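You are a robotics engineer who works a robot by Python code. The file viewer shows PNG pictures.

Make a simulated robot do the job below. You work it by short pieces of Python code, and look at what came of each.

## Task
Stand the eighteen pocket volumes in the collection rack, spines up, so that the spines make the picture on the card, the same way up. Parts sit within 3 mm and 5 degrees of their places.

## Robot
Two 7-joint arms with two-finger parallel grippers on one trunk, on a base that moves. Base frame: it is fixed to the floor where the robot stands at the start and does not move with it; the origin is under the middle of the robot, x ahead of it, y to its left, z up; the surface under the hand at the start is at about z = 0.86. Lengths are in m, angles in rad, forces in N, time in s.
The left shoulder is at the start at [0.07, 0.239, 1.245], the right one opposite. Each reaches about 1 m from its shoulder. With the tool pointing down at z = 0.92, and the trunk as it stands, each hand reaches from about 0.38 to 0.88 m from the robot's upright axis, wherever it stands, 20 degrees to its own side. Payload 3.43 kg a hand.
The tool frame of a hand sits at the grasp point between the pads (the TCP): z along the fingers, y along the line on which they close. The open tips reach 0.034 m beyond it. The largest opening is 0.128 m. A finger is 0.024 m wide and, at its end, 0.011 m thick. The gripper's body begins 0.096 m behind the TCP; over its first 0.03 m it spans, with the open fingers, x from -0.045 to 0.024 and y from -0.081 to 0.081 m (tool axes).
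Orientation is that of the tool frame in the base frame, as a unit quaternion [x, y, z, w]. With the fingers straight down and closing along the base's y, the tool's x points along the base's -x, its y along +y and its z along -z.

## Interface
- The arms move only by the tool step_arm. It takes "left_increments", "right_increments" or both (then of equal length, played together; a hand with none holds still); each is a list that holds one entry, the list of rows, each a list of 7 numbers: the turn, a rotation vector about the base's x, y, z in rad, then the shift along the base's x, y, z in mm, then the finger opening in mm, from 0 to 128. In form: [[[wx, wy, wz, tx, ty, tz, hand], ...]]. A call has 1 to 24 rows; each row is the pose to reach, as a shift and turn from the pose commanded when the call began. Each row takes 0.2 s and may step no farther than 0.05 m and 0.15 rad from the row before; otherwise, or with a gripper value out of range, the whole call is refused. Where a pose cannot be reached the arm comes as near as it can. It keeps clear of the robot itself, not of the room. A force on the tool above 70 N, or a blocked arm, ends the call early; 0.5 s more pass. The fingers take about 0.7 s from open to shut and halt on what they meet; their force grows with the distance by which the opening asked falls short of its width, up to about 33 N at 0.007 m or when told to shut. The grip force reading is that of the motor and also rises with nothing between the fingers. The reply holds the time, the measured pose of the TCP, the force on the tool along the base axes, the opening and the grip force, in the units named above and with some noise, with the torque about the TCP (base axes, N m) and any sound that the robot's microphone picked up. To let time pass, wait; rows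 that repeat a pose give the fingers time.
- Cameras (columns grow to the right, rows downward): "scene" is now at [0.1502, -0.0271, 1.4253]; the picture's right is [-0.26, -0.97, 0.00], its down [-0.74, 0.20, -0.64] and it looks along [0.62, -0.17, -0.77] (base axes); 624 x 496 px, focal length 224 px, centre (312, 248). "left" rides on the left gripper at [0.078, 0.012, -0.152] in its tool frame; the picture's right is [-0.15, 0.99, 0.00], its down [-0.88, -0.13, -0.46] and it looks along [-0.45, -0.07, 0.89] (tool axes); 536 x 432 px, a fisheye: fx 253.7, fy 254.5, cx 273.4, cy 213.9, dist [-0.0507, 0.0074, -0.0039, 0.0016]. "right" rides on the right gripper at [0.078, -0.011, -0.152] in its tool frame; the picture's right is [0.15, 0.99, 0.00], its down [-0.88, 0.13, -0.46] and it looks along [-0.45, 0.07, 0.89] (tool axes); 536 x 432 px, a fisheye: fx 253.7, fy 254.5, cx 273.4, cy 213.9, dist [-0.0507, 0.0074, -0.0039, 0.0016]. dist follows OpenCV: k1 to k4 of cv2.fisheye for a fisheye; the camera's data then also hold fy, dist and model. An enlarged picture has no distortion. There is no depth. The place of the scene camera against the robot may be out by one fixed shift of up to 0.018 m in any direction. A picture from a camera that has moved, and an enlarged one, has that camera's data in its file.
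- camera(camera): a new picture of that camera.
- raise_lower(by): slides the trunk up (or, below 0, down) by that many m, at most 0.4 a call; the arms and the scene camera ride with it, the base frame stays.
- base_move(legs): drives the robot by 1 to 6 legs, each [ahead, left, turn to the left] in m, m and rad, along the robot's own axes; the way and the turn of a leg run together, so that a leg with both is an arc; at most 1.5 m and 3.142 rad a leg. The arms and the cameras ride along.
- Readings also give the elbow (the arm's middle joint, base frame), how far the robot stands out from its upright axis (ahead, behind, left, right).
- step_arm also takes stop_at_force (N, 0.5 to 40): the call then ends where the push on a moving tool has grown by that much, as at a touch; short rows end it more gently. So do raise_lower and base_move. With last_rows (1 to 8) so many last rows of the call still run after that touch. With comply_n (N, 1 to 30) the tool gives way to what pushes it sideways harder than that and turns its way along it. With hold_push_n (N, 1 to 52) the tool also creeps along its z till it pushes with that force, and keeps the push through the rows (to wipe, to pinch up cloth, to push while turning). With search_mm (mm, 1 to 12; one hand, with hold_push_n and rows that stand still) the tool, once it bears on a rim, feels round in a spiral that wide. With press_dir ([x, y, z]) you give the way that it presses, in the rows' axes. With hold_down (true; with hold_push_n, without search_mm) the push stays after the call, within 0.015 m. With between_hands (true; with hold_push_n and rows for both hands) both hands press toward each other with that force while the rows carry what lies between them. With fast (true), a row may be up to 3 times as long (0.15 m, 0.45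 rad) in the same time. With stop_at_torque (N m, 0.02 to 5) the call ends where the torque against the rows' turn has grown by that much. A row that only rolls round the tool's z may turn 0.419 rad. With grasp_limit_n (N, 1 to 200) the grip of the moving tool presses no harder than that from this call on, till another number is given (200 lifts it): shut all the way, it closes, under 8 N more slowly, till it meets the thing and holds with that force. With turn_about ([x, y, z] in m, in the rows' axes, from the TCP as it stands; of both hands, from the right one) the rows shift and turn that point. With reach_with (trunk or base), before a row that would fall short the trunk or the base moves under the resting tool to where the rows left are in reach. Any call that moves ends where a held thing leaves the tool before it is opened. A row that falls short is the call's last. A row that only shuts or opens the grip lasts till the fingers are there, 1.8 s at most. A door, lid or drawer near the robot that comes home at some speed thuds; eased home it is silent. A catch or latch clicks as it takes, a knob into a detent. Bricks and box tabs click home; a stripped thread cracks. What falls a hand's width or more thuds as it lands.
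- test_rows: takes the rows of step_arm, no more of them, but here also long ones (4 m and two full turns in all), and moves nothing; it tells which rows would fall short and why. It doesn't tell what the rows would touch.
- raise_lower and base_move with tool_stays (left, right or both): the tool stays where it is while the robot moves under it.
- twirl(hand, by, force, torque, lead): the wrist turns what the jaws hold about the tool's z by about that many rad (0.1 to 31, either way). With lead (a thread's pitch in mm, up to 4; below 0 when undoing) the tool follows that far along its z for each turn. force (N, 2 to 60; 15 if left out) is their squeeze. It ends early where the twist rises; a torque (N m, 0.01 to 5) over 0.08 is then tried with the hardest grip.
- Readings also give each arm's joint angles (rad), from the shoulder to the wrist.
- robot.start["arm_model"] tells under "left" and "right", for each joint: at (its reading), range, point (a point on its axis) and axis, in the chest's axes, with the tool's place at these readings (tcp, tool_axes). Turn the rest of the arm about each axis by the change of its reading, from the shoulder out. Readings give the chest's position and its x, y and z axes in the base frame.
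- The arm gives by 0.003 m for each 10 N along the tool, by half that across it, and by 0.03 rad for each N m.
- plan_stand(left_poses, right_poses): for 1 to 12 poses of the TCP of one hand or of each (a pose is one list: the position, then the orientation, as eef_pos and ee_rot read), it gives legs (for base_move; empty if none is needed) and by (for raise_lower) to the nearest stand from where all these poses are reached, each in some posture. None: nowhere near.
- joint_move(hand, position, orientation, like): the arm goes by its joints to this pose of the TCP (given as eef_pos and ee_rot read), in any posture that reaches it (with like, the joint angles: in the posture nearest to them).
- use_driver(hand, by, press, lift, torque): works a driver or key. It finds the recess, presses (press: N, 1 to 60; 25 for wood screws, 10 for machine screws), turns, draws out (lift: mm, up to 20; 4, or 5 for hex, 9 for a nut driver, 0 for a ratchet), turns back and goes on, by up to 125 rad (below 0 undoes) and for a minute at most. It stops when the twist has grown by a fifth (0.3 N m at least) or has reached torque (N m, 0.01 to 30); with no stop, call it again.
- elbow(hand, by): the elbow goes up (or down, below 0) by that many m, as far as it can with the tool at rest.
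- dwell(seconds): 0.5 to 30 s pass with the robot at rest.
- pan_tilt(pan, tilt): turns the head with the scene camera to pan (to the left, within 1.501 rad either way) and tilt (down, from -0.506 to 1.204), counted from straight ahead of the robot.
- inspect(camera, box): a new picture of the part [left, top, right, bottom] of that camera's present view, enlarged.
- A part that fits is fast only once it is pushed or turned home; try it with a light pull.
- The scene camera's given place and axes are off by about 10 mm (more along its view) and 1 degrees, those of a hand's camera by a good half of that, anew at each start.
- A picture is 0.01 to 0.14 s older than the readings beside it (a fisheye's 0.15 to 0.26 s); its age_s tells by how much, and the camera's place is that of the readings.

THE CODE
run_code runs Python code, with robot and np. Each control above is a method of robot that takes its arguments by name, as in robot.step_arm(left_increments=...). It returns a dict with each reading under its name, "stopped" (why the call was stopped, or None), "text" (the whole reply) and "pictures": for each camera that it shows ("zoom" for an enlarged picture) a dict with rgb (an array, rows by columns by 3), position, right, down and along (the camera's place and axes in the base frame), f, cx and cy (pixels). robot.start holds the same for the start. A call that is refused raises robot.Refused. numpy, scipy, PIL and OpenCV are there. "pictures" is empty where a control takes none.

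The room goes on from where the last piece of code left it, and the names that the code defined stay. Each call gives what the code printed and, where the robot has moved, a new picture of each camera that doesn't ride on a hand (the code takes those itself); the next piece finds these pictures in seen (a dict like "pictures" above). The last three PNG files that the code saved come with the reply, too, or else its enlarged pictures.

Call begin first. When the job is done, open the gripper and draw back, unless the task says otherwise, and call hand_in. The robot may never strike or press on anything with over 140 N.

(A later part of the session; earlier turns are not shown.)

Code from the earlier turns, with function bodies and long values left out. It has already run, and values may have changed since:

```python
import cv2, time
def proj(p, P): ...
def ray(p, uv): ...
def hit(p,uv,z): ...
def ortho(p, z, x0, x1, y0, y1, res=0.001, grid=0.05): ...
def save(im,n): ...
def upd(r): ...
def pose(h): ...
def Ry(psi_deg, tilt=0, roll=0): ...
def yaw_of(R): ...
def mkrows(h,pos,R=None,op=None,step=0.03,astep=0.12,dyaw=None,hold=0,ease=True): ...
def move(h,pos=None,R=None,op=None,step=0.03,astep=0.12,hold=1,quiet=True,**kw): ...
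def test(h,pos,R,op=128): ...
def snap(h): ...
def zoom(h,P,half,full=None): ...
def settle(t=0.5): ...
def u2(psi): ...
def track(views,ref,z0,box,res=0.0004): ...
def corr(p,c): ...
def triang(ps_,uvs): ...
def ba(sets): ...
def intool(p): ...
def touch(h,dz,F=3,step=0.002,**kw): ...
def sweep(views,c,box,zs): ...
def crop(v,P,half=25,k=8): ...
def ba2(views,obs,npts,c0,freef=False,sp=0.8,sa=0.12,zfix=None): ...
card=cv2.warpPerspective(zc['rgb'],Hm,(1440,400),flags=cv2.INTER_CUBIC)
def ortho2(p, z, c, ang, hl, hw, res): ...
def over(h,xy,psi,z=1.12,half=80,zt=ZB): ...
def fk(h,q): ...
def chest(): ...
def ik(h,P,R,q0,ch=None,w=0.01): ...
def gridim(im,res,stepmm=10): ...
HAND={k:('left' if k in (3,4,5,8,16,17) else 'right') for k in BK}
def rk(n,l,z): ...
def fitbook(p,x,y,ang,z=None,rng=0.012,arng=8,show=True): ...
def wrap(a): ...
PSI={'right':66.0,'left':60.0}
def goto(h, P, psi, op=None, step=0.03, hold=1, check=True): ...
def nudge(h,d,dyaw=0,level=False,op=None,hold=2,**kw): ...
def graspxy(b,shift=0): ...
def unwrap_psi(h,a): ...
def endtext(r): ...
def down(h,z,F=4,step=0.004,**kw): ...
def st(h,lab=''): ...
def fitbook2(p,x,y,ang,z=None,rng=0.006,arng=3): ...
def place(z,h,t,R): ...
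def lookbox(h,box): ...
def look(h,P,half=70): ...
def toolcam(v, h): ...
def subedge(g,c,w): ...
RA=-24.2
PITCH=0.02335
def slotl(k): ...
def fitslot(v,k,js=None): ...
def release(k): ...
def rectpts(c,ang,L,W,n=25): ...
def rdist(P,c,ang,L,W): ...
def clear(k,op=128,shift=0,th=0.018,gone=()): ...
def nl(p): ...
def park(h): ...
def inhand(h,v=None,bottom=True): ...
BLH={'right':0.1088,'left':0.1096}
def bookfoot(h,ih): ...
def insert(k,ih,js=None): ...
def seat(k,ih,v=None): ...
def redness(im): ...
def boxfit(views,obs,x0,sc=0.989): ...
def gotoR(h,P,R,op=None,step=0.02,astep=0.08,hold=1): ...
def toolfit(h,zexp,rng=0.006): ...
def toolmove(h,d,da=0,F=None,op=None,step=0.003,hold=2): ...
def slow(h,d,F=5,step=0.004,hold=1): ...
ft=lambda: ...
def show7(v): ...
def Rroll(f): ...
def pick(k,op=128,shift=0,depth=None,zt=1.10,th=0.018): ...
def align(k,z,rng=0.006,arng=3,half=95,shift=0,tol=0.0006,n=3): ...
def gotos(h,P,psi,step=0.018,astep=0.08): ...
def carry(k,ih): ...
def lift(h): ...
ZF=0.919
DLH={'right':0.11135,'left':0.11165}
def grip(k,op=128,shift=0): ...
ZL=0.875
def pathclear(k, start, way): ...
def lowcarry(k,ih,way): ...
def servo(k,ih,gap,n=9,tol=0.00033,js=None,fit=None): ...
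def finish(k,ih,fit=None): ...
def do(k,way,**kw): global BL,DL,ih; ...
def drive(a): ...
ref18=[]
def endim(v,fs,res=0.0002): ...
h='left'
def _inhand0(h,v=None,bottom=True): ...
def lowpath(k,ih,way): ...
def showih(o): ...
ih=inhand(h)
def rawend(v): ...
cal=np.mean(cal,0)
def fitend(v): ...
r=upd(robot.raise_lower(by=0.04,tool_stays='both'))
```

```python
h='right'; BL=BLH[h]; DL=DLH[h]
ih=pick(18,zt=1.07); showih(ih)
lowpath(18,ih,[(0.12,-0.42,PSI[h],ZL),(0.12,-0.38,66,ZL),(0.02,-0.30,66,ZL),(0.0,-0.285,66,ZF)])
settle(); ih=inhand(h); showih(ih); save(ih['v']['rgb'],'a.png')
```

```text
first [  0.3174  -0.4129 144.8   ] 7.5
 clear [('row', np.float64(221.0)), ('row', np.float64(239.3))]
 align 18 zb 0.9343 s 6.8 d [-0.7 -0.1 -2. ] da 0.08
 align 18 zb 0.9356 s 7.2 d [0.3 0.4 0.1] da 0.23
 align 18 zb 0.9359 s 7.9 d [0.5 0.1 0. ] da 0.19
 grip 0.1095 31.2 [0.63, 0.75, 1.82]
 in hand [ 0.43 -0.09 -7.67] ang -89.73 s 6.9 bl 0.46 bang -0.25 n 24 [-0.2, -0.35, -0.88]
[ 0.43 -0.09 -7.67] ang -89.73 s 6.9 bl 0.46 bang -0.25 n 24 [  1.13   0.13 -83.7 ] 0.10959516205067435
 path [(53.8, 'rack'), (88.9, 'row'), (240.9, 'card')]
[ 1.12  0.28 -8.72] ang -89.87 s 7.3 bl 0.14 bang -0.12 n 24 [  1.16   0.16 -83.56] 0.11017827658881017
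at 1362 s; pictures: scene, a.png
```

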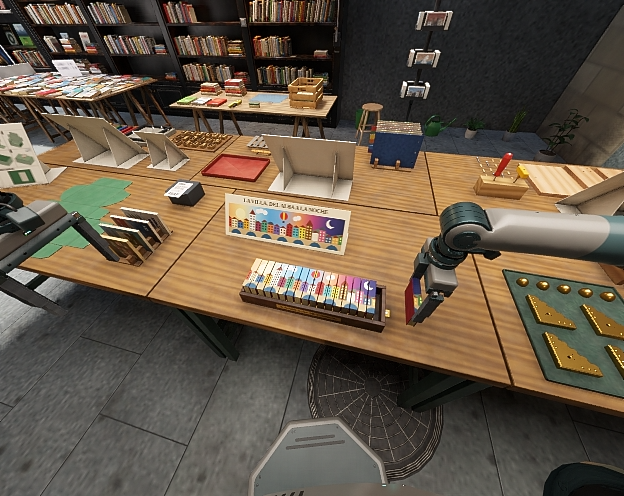

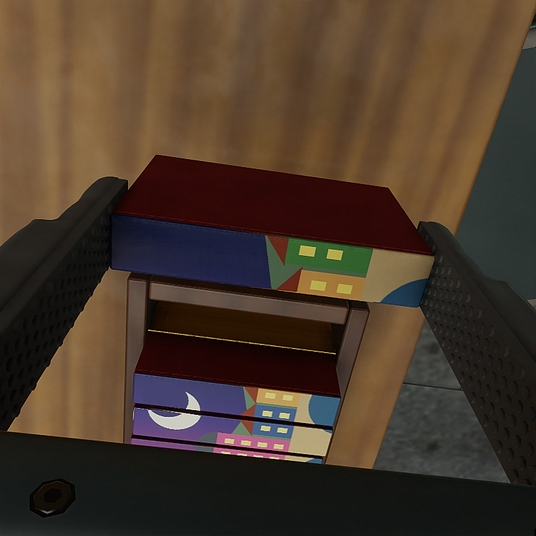

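```python
lowcarry(18,ih,[]); settle(); v=lookbox(h,[168,40,378,250]); print(rawend(v)); fs=fitend(v); print(np.round(nl(fs['c']),4),slotl(18),fs['c'][2],fs['ang'])
save(ortho2(v,0.908,rk(0,-0.222,0),RA,0.08,0.03,0.0002),'a.png')
```

```text
path [(7.6, 'row'), (177.9, 'card')]
(array([ 0.45307435, -0.22297896,  0.908     ]), np.float64(-24.101749279133557), np.float64(0.13559480851613845), np.float64(0.21736127887712162), np.int64(23))
[-0.0005 -0.1987] -0.19847499999999998 0.9059181881885185 -24.19483713764719
at 1365 s; pictures: scene, a.png
```

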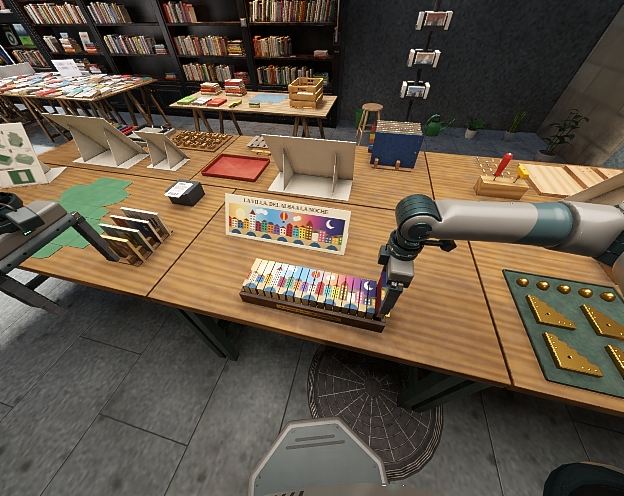

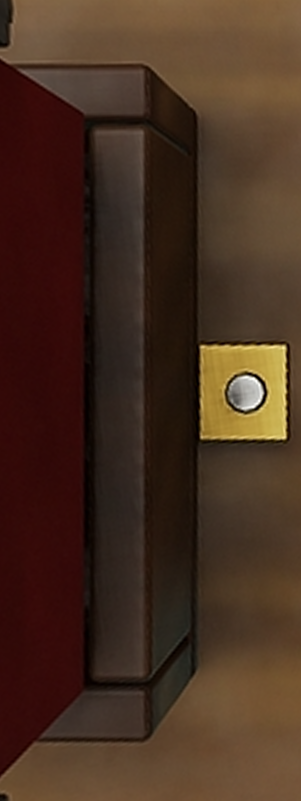

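```python
finish(18,ih,fit=fitend)
```

```text
servo 18 dn -0.72 dl 3.27 dz -5.9 da -0.02 nd 23 zd 0.9059 L 135.6
 servo 18 dn -0.07 dl 0.39 dz -0.4 da -0.00 nd 23 zd 0.9064 L 135.9
 servo 18 dn -0.04 dl -0.49 dz -0.4 da -0.02 nd 23 zd 0.9071 L 136.3
 servo 18 dn -0.04 dl -0.49 dz -0.4 da -0.03 nd 23 zd 0.9071 L 136.3
 servo 18 dn -0.26 dl 0.68 dz -0.2 da -0.03 nd 23 zd 0.9060 L 135.7
 servo 18 dn 0.87 dl 0.20 dz -0.3 da -0.02 nd 23 zd 0.9055 L 135.4
 servo 18 dn -0.16 dl 0.15 dz -0.1 da -0.01 nd 23 zd 0.9057 L 135.5
 down: stop foot z 0.8667 [0.31, 0.76, -0.56] [0.03, 0.03, 0.03]
 placed 18 zb 0.9451 s 8.9
at 1383 s; pictures: scene, book18.png
```

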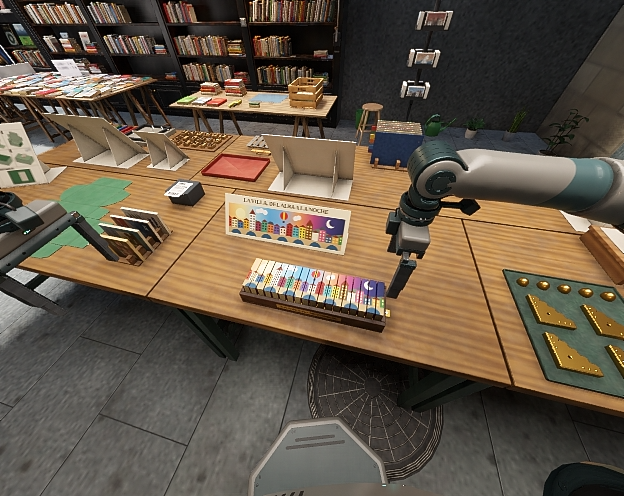

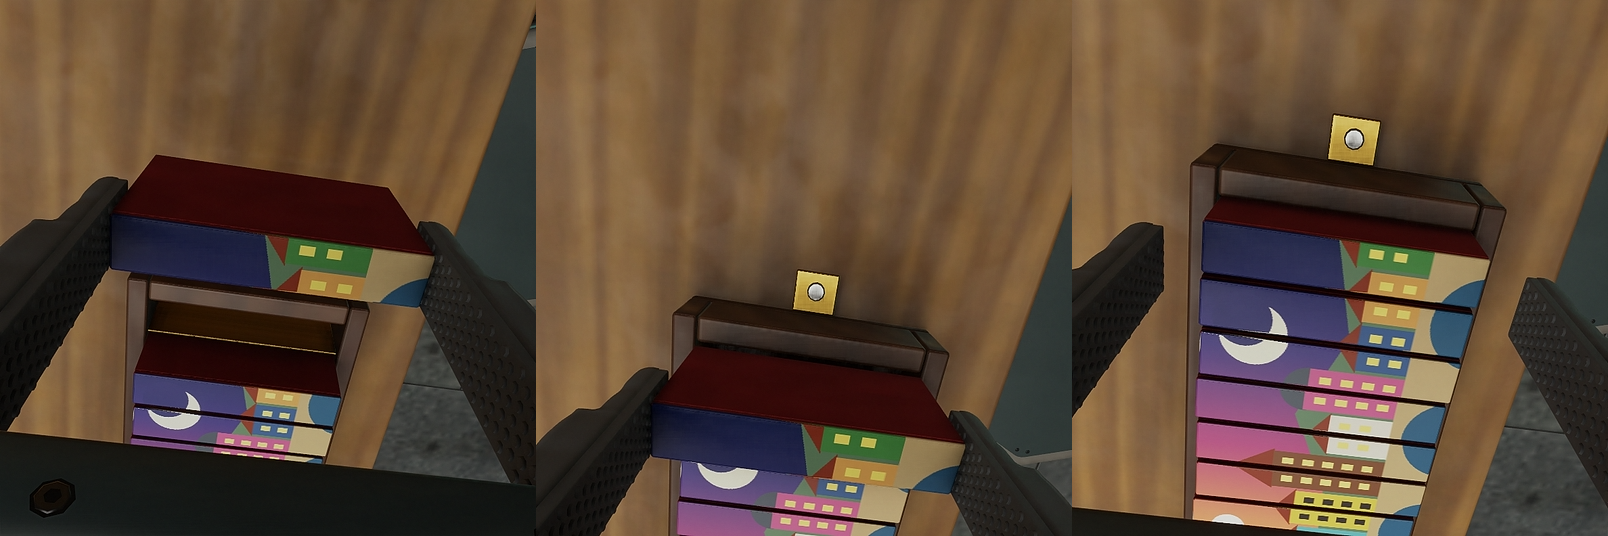

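```python
BL=0.1092; parts=[]; 
for lc,ks in ((-0.14,range(13,19)),(0.0,range(7,13)),(0.12,range(1,7))):
    gotos(h,rk(0,lc+0.075,1.09),RA+90,step=0.03); settle(); c=np.mean([slotl(k) for k in ks]); v=look(h,rk(0,c,0.943),85)
    for k in ks:
        b,zb,s,vis=fitbook2(v,*rk(0,slotl(k),0)[:2],RA,0.9432,rng=0.003,arng=2.4); n,l=nl([b[0],b[1],0])
        print(k,'dn %.1f dl %.1f z %.4f da %.2f s %.1f'%(n*1000,(l-slotl(k))*1000,zb,wrap(b[2]-RA),s))
    parts.append(ortho2(v,0.9432,rk(0,c,0),RA,0.07,3*PITCH,PITCH/80)[:,:480])
row=np.hstack(parts[::-1]); save(np.vstack([card,row]),'a.png')
gotos('right',[0.46,-0.42,1.18],20,step=0.03,astep=0.12); r=settle(2.0); print(r['left_opening'],r['right_opening'],r['left_eef_pos'],r['right_eef_pos'])
z=robot.inspect(camera='scene',box=[210,180,410,340])['pictures']['zoom']; save(z['rgb'],'b.png')
print('card corners now',hit(snap('scene'),np.array([[226,235.],[345,254]]),0.86))
```

```text
13 dn -0.2 dl -1.4 z 0.9415 da 0.16 s 9.6
14 dn 0.2 dl -1.3 z 0.9405 da -0.00 s 9.3
15 dn 1.0 dl -1.3 z 0.9403 da 0.07 s 7.9
16 dn -0.2 dl -1.4 z 0.9405 da -0.19 s 9.5
17 dn 0.5 dl -1.6 z 0.9395 da -0.04 s 8.7
18 dn 0.4 dl -1.7 z 0.9410 da -0.19 s 7.6
7 dn 0.1 dl 0.3 z 0.9418 da 0.23 s 9.9
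8 dn -0.3 dl -0.2 z 0.9424 da 0.16 s 10.6
9 dn -0.7 dl 0.1 z 0.9411 da 0.21 s 9.7
10 dn -0.1 dl -0.4 z 0.9413 da 0.12 s 10.0
11 dn -0.6 dl -0.5 z 0.9422 da 0.00 s 10.4
12 dn -0.2 dl -0.1 z 0.9420 da 0.27 s 9.8
1 dn 1.8 dl 0.3 z 0.9423 da -0.16 s 8.9
2 dn 0.1 dl 1.1 z 0.9425 da -0.15 s 10.2
3 dn 1.3 dl 0.7 z 0.9434 da 0.21 s 11.2
4 dn -0.1 dl 0.2 z 0.9422 da -0.00 s 10.0
5 dn 0.8 dl 0.6 z 0.9423 da -0.00 s 10.4
6 dn 0.1 dl 1.0 z 0.9432 da -0.18 s 10.6
0.1282 0.128 [0.5294, 0.4766, 1.1407] [0.4584, -0.4219, 1.1799]
card corners now [[ 0.8764569   0.25579825  0.86      ]
 [ 0.68072643 -0.19993533  0.86      ]]
at 1397 s; pictures: scene, a.png, b.png
```

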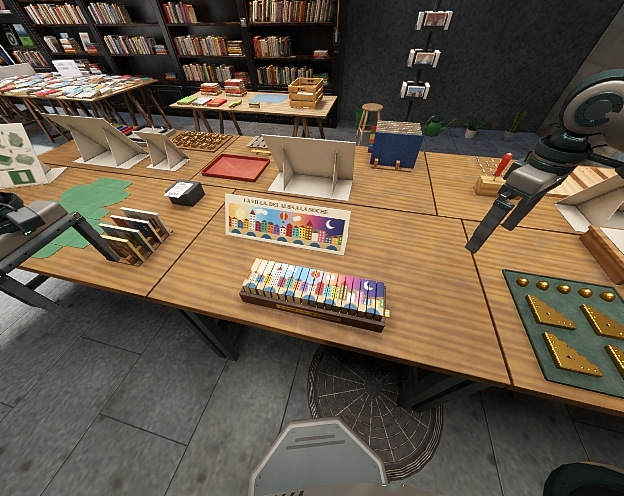

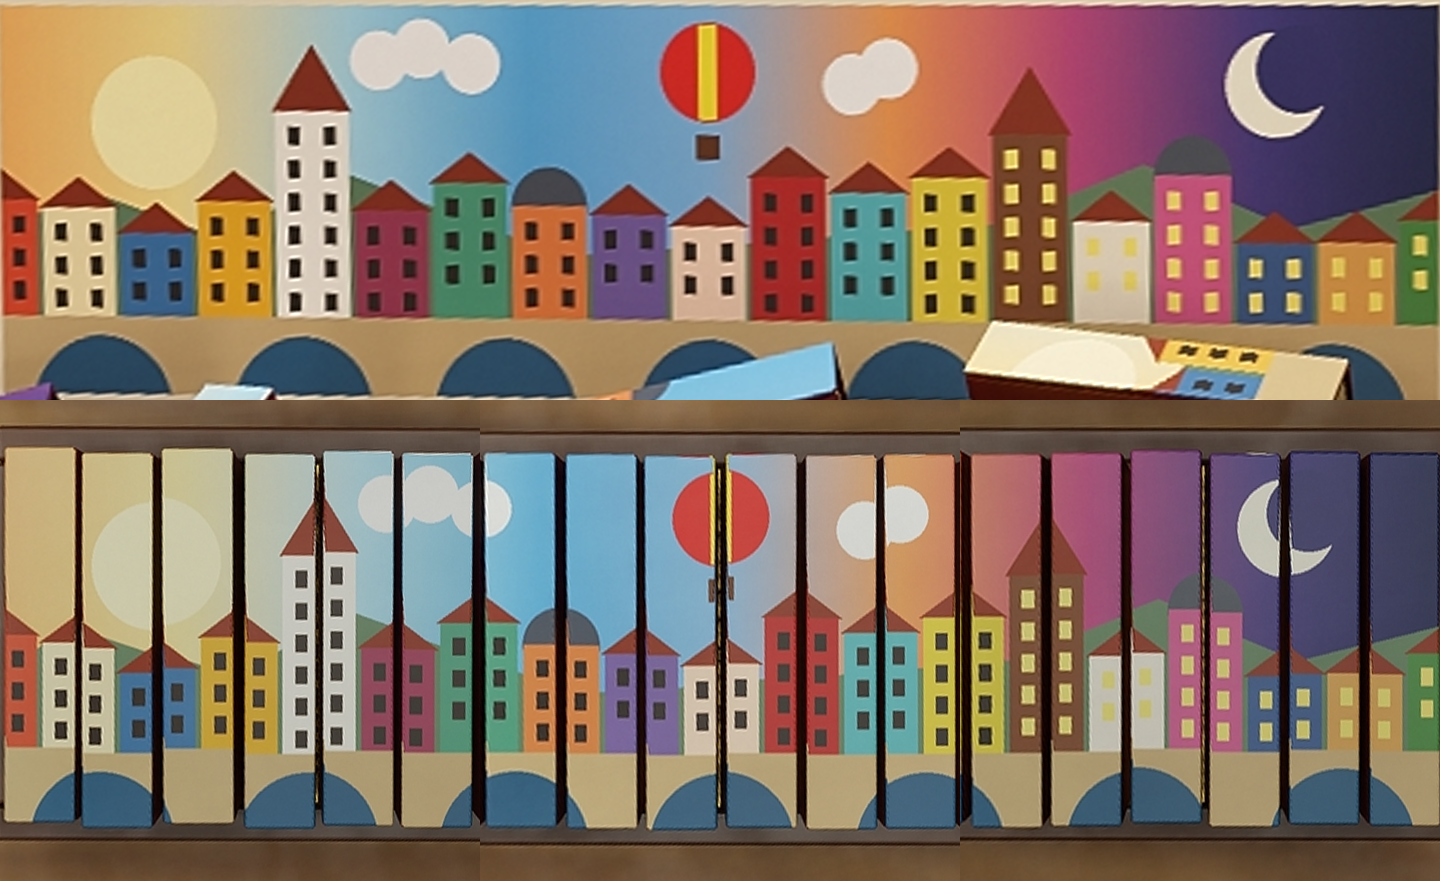

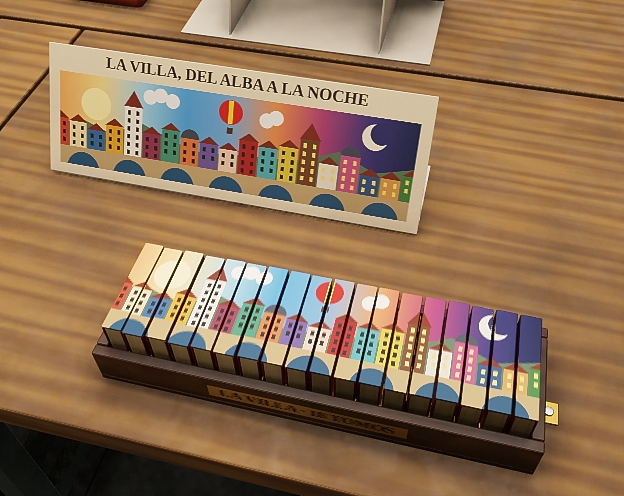

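Request:
hand_in()

```text
Handed in.
```

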